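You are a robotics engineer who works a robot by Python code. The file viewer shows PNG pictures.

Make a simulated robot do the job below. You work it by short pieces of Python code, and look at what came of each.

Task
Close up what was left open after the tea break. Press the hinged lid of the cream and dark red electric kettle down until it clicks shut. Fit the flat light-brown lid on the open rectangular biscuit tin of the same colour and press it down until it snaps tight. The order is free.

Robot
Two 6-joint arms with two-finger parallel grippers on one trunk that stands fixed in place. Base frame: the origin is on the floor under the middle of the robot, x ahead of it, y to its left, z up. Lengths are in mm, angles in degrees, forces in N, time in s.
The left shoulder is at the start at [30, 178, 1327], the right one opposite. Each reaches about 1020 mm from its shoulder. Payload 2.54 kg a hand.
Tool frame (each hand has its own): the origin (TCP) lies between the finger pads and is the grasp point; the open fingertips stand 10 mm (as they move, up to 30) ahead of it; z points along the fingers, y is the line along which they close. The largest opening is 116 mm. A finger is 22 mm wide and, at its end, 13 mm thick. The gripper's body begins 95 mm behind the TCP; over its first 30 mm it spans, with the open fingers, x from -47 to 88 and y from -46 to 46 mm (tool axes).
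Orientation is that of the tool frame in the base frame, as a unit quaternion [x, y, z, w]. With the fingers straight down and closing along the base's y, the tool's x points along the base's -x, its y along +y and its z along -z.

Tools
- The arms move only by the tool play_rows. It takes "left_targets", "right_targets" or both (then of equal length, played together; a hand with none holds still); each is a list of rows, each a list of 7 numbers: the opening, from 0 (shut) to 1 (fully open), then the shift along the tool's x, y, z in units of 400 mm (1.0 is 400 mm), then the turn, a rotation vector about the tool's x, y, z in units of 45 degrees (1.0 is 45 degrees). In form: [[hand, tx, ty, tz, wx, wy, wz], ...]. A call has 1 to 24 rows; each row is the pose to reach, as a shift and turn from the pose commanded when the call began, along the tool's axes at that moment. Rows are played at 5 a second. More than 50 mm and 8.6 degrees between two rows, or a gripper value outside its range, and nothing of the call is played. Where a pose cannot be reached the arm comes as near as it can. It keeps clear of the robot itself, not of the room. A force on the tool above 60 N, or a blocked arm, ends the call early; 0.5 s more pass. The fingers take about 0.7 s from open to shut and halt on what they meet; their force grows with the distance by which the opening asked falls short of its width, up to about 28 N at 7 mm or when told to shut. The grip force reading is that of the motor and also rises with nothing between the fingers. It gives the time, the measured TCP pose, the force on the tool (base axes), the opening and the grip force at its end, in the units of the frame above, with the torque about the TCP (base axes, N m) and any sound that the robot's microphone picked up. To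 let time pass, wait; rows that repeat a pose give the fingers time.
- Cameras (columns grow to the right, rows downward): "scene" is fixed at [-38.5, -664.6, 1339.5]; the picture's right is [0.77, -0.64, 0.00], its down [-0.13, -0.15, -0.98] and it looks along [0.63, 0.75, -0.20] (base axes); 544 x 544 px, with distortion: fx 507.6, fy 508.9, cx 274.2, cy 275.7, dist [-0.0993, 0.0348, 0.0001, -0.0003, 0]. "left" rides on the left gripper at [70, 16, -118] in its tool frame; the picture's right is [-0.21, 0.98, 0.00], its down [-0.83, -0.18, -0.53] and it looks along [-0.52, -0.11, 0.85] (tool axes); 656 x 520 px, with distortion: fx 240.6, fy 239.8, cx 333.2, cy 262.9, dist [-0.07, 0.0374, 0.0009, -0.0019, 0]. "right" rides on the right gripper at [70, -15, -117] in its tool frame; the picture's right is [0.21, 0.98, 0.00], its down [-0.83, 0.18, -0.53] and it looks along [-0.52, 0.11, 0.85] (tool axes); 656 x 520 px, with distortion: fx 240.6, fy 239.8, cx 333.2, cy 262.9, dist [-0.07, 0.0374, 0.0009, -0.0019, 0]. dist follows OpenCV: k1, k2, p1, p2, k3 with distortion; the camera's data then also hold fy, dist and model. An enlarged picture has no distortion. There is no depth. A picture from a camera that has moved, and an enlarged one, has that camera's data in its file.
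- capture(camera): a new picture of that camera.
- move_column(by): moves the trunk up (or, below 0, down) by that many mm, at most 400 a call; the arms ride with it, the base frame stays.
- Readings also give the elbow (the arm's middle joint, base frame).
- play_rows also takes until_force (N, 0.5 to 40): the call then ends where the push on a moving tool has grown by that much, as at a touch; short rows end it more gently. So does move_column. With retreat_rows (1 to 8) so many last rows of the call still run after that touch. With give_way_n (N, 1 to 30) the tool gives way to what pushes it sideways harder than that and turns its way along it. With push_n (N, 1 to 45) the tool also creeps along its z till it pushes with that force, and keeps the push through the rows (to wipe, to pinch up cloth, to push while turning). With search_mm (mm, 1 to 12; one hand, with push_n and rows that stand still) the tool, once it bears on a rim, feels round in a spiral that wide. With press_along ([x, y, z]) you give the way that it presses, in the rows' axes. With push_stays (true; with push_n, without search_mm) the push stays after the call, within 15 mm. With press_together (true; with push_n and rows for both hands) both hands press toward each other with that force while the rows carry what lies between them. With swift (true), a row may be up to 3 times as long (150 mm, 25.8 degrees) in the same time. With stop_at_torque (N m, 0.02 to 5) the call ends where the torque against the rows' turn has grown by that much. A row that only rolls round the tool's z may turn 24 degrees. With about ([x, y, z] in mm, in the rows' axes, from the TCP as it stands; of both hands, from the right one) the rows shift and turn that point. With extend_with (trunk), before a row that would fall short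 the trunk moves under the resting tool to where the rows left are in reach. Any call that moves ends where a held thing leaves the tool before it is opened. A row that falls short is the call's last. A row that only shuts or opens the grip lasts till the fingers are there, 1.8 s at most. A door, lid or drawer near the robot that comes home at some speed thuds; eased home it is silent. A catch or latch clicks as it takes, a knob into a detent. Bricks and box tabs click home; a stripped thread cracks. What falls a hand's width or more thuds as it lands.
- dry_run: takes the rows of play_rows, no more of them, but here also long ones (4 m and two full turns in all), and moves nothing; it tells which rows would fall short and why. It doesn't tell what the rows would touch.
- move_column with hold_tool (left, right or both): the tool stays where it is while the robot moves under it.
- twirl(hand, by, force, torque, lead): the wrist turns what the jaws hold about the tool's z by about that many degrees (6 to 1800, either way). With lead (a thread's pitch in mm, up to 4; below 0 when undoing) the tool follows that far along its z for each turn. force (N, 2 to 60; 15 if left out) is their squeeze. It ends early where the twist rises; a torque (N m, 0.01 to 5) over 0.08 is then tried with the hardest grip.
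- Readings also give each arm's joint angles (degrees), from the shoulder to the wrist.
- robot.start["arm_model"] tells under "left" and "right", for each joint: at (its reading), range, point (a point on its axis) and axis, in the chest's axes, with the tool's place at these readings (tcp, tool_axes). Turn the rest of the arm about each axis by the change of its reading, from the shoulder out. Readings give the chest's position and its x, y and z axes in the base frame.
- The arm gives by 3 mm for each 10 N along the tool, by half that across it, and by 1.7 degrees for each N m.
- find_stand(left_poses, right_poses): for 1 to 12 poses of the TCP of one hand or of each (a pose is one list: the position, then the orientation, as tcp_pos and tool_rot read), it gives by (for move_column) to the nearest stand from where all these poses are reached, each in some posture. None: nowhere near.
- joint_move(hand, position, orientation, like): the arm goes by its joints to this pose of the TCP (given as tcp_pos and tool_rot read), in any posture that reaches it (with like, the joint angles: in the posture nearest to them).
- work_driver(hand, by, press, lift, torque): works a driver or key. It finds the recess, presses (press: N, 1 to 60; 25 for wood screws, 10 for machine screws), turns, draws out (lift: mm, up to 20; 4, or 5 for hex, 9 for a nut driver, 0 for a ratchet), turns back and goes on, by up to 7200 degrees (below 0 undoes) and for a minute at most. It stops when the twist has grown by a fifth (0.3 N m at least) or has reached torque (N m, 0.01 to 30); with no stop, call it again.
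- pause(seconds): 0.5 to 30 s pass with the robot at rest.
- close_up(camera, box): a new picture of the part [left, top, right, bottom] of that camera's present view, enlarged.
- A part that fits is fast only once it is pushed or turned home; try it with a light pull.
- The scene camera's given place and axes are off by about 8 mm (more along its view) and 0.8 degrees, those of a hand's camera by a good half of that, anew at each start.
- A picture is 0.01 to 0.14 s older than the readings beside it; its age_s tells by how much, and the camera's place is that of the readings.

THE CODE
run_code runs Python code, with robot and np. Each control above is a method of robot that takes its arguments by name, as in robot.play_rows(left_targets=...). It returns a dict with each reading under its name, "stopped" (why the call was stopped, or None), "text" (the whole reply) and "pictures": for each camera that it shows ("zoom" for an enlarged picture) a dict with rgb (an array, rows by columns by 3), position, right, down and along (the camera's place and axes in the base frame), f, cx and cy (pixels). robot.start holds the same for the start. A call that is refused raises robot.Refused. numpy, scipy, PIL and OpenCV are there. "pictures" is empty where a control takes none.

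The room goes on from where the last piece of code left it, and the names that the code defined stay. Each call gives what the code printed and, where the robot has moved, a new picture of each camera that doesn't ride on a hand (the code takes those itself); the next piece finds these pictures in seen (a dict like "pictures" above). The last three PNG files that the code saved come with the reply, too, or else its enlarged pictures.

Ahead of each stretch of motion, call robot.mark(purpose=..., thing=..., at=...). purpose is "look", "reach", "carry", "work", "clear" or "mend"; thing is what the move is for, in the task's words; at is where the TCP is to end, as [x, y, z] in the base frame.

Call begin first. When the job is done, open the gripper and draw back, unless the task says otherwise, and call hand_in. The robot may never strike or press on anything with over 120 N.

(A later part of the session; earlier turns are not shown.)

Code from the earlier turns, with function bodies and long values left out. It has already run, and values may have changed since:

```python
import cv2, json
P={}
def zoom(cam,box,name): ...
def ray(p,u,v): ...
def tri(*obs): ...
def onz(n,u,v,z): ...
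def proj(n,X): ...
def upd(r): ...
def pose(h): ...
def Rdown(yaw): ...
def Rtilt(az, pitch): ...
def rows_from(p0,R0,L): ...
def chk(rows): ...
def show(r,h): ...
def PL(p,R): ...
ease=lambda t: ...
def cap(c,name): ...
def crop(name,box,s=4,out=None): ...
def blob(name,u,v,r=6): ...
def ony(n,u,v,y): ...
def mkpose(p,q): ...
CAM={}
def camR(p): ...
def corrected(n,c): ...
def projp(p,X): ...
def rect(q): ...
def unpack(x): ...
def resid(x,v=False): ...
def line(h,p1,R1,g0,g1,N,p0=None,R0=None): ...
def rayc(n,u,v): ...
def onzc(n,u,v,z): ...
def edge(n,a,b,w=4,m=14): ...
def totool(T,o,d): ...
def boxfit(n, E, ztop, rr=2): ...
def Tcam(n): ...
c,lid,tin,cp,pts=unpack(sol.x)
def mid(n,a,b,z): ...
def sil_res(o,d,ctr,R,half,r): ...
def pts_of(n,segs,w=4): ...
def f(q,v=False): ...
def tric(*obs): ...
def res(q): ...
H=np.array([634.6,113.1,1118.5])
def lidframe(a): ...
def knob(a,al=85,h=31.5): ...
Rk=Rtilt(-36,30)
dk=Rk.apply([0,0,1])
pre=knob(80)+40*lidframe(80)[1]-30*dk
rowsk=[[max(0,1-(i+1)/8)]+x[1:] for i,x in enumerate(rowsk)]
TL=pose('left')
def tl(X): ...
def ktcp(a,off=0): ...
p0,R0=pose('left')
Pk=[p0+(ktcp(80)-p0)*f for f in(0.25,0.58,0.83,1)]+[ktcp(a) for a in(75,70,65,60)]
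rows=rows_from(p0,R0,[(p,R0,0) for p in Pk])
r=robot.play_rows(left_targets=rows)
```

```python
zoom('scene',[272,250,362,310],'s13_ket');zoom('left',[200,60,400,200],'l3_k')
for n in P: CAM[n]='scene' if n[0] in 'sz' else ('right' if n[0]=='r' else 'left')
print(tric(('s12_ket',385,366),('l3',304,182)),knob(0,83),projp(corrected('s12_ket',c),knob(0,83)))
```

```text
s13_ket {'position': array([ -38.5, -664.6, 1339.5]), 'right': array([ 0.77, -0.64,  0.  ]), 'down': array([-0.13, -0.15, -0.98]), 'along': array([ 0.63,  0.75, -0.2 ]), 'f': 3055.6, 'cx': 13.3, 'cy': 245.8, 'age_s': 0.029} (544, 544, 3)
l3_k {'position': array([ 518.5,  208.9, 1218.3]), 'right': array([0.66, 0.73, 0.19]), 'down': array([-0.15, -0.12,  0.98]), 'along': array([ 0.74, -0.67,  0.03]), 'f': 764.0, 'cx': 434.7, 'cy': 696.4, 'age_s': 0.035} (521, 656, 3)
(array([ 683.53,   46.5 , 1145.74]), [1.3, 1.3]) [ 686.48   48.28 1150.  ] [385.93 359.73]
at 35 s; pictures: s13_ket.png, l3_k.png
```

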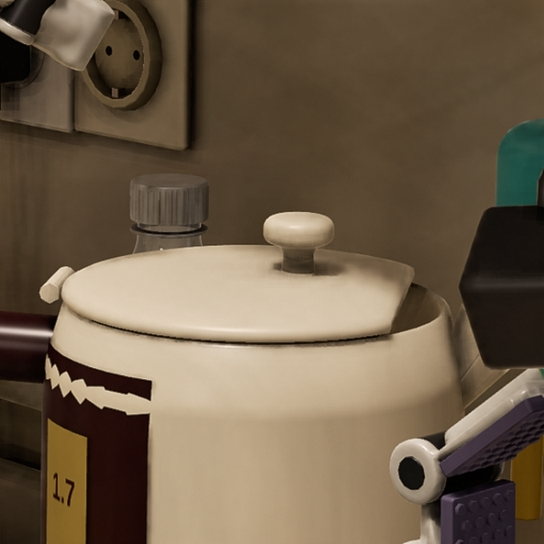

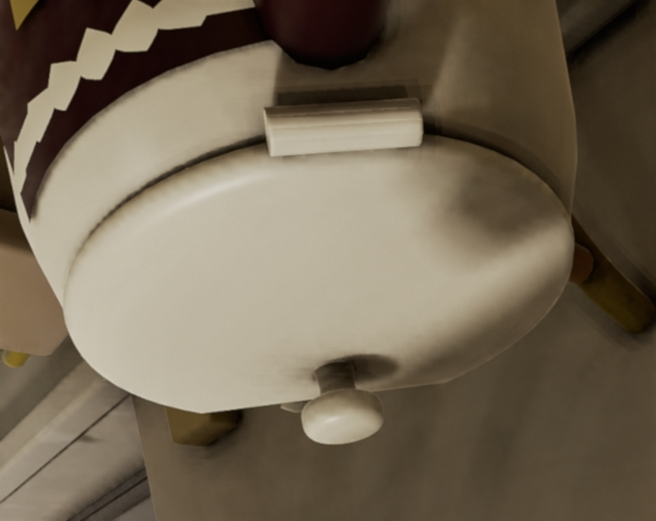

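```python
p0,R0=pose('left');pk=np.array([684.5,47.3,1146.5])-R0.apply([8.5,0,29])-[0,0,1.0];print(pk)
robot.mark(purpose='work',thing='hinged lid of the electric kettle',at=[round(float(v)) for v in pk])
N=6;L=[]
for i in range(1,N+1):
    t=i/N;a=ease(min(1,t/0.95));b=ease(t)**1.4
    L.append(([p0[0]+(pk[0]-p0[0])*a,p0[1]+(pk[1]-p0[1])*a,p0[2]+(pk[2]+9-p0[2])*b],R0,0))
rows=rows_from(p0,R0,L);print(chk(rows),np.array([l[0] for l in L]))
r=robot.play_rows(left_targets=rows);show(r,'left')
zoom('scene',[255,225,362,315],'s14_ket')
p0,R0=pose('left')
if abs(p0[:2]-pk[:2]).max()<3:
    r=robot.play_rows(left_targets=rows_from(p0,R0,[(p0+[0,0,-d],R0,0) for d in(4,7,9,11,13,15,17)]),until_force=15);show(r,'left');print([l for l in r['text'].split('\n') if 'heard' in l])
    zoom('scene',[272,250,362,310],'s15_ket')
```

```text
[ 667.63   59.52 1167.39]
(6, np.float64(21.9), np.float64(0.0)) [[ 624.99  112.96 1218.28]
 [ 634.34  101.24 1212.9 ]
 [ 646.24   86.32 1203.1 ]
 [ 657.7    71.96 1191.14]
 [ 665.7    61.94 1180.78]
 [ 667.63   59.52 1176.39]]
{'stopped': None, 'time': 36.4, 'left_tcp_pos': [668.1, 58.7, 1176.9], 'left_tool_rot': [0.267, 0.824, -0.155, 0.476], 'left_wrist_force': [-0.2, 0.1, -0.4], 'left_torque': [0.01, -0.01, -0.01], 'left_width': 0.2, 'left_gripper_force': 23.3, 'left_joint angles': [0.6, 13.8, 0.0, 121.5, 46.0, 45.7, -56.0], 'left_elbow': [113.2, 178.2, 1473.5], "left joints allow a turn about the tool's z of": [110.0, -230.0], 'chest position': [2.4, -0.2, 1127.9]}
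s14_ket {'position': array([ -38.5, -664.6, 1339.5]), 'right': array([ 0.77, -0.64,  0.  ]), 'down': array([-0.13, -0.15, -0.98]), 'along': array([ 0.63,  0.75, -0.2 ]), 'f': 2571.6, 'cx': 97.4, 'cy': 300.9, 'age_s': 0.032} (544, 544, 3)
{'stopped': "stopped in row 6 (left hand): the force on the tool changed by as much as was asked; the commanded pose now lies on the row's line, as far along as the tool got", 'time': 38.2, 'left_tcp_pos': [667.8, 59.1, 1169.1], 'left_tool_rot': [0.264, 0.822, -0.154, 0.48], 'left_wrist_force': [-1.4, -1.6, 4.0], 'left_torque': [-0.07, -0.01, -0.02], 'left_width': 0.2, 'left_gripper_force': 22.2, 'left_joint angles': [0.6, 14.6, 0.0, 123.1, 46.4, 45.5, -56.3], 'left_elbow': [118.2, 178.2, 1469.5], "left joints allow a turn about the tool's z of": [110.0, -220.0], 'chest position': [2.4, -1.2, 1127.9]}
[]
s15_ket {'position': array([ -38.5, -664.6, 1339.5]), 'right': array([ 0.77, -0.64,  0.  ]), 'down': array([-0.13, -0.15, -0.98]), 'along': array([ 0.63,  0.75, -0.2 ]), 'f': 3055.6, 'cx': 13.3, 'cy': 245.8, 'age_s': 0.016} (544, 544, 3)
at 38 s; pictures: scene, s14_ket.png, s15_ket.png
```

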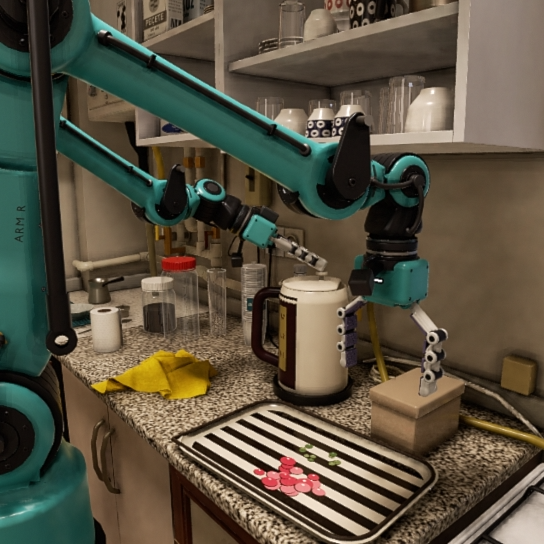

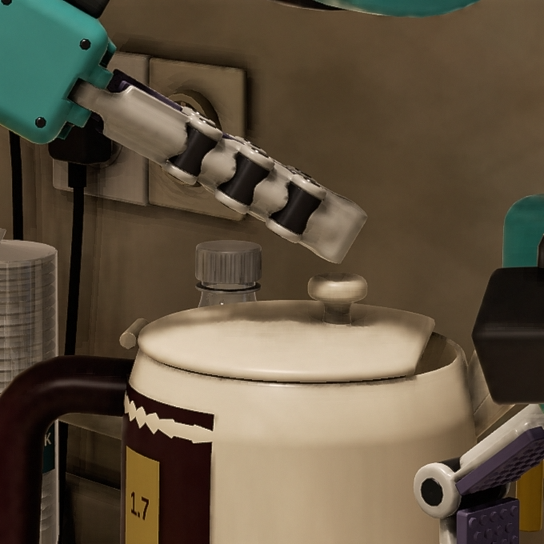

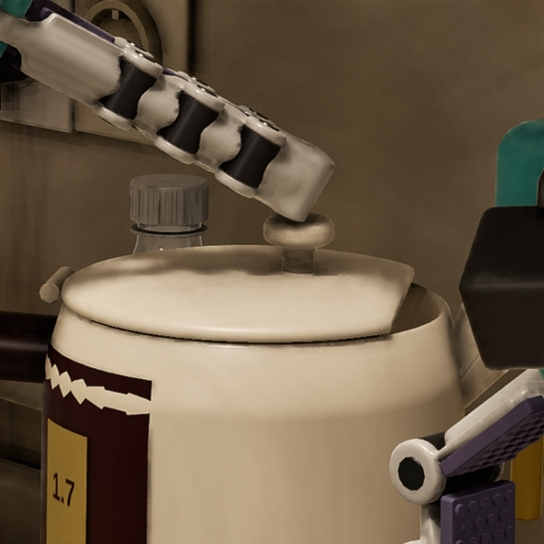

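```python
p0,R0=pose('left');pe=np.array([500,190,1235.])
robot.mark(purpose='clear',thing='hinged lid of the electric kettle',at=[500,190,1235])
N=9;L=[]
for i in range(1,N+1):
    t=i/N;a=ease(np.clip((t-0.1)/0.9,0,1));b=0.45*ease(min(1,t/0.35))+0.55*ease(t)
    L.append(([p0[0]+(pe[0]-p0[0])*a,p0[1]+(pe[1]-p0[1])*a,p0[2]+(pe[2]-p0[2])*b],R0,float(np.clip((t-0.4)/0.5,0,1))))
rows=rows_from(p0,R0,L);print(chk(rows))
r=robot.play_rows(left_targets=rows);show(r,'left');print([l for l in r['text'].split('\n') if 'heard' in l])
zoom('scene',[230,200,410,420],'z_end');cap('right','r_end');zoom('scene',[350,350,480,480],'s_tin_end')
a=P['z0']['rgb'].astype(int);b=P['z_end']['rgb'].astype(int)
print(cv2.phaseCorrelate(np.float32(a[230:500,95:260].mean(2)),np.float32(b[230:500,95:260].mean(2))))
```

```text
(9, np.float64(39.2), np.float64(0.0))
{'stopped': None, 'time': 40.4, 'left_tcp_pos': [501.6, 188.9, 1236.9], 'left_tool_rot': [0.267, 0.824, -0.154, 0.476], 'left_wrist_force': [-0.1, 0.7, -0.7], 'left_torque': [0.05, 0.01, 0.02], 'left_width': 116.0, 'left_gripper_force': 0.0, 'left_joint angles': [24.2, -13.0, 0.0, 110.1, 56.4, 64.3, -74.1], 'left_elbow': [-42.1, 146.2, 1473.7], "left joints allow a turn about the tool's z of": [90.0, -240.0], 'chest position': [2.2, -0.8, 1128.0]}
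[]
z_end {'position': array([ -38.5, -664.6, 1339.5]), 'right': array([ 0.77, -0.64,  0.  ]), 'down': array([-0.13, -0.15, -0.98]), 'along': array([ 0.63,  0.75, -0.2 ]), 'f': 1242.1, 'cx': 157.7, 'cy': 186.4, 'age_s': 0.024} (544, 544, 3)
s_tin_end {'position': array([ -38.5, -664.6, 1339.5]), 'right': array([ 0.77, -0.64,  0.  ]), 'down': array([-0.13, -0.15, -0.98]), 'along': array([ 0.63,  0.75, -0.2 ]), 'f': 2028.1, 'cx': -304.2, 'cy': -296.5, 'age_s': 0.024} (544, 544, 3)
((-0.01290402855470063, 0.011547808648941782), 0.9922586688288936)
at 40 s; pictures: scene, z_end.png, r_end.png, s_tin_end.png
```

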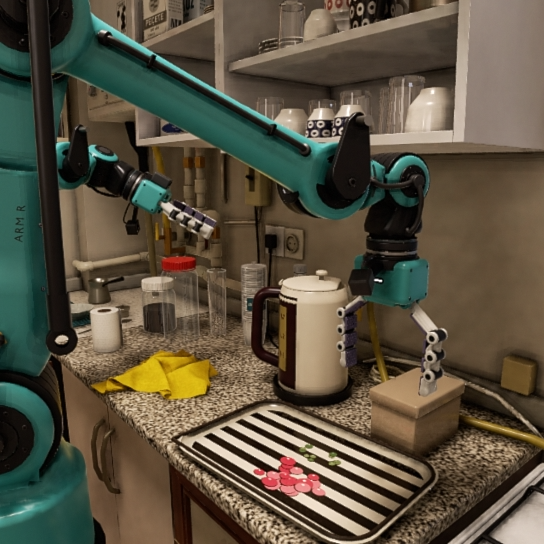

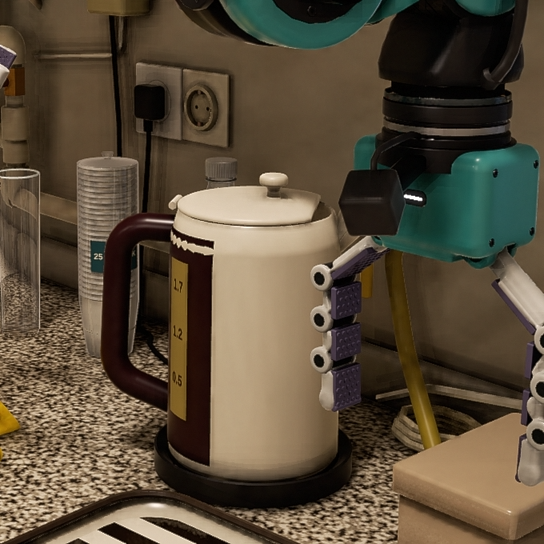

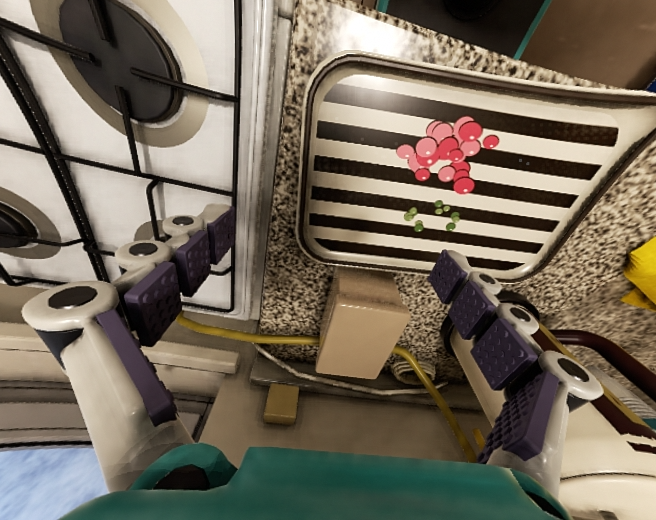

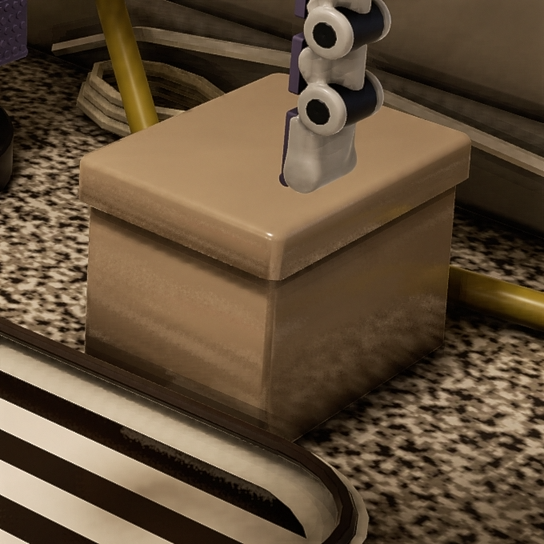

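Request:
hand_in()

```text
Handed in.
```

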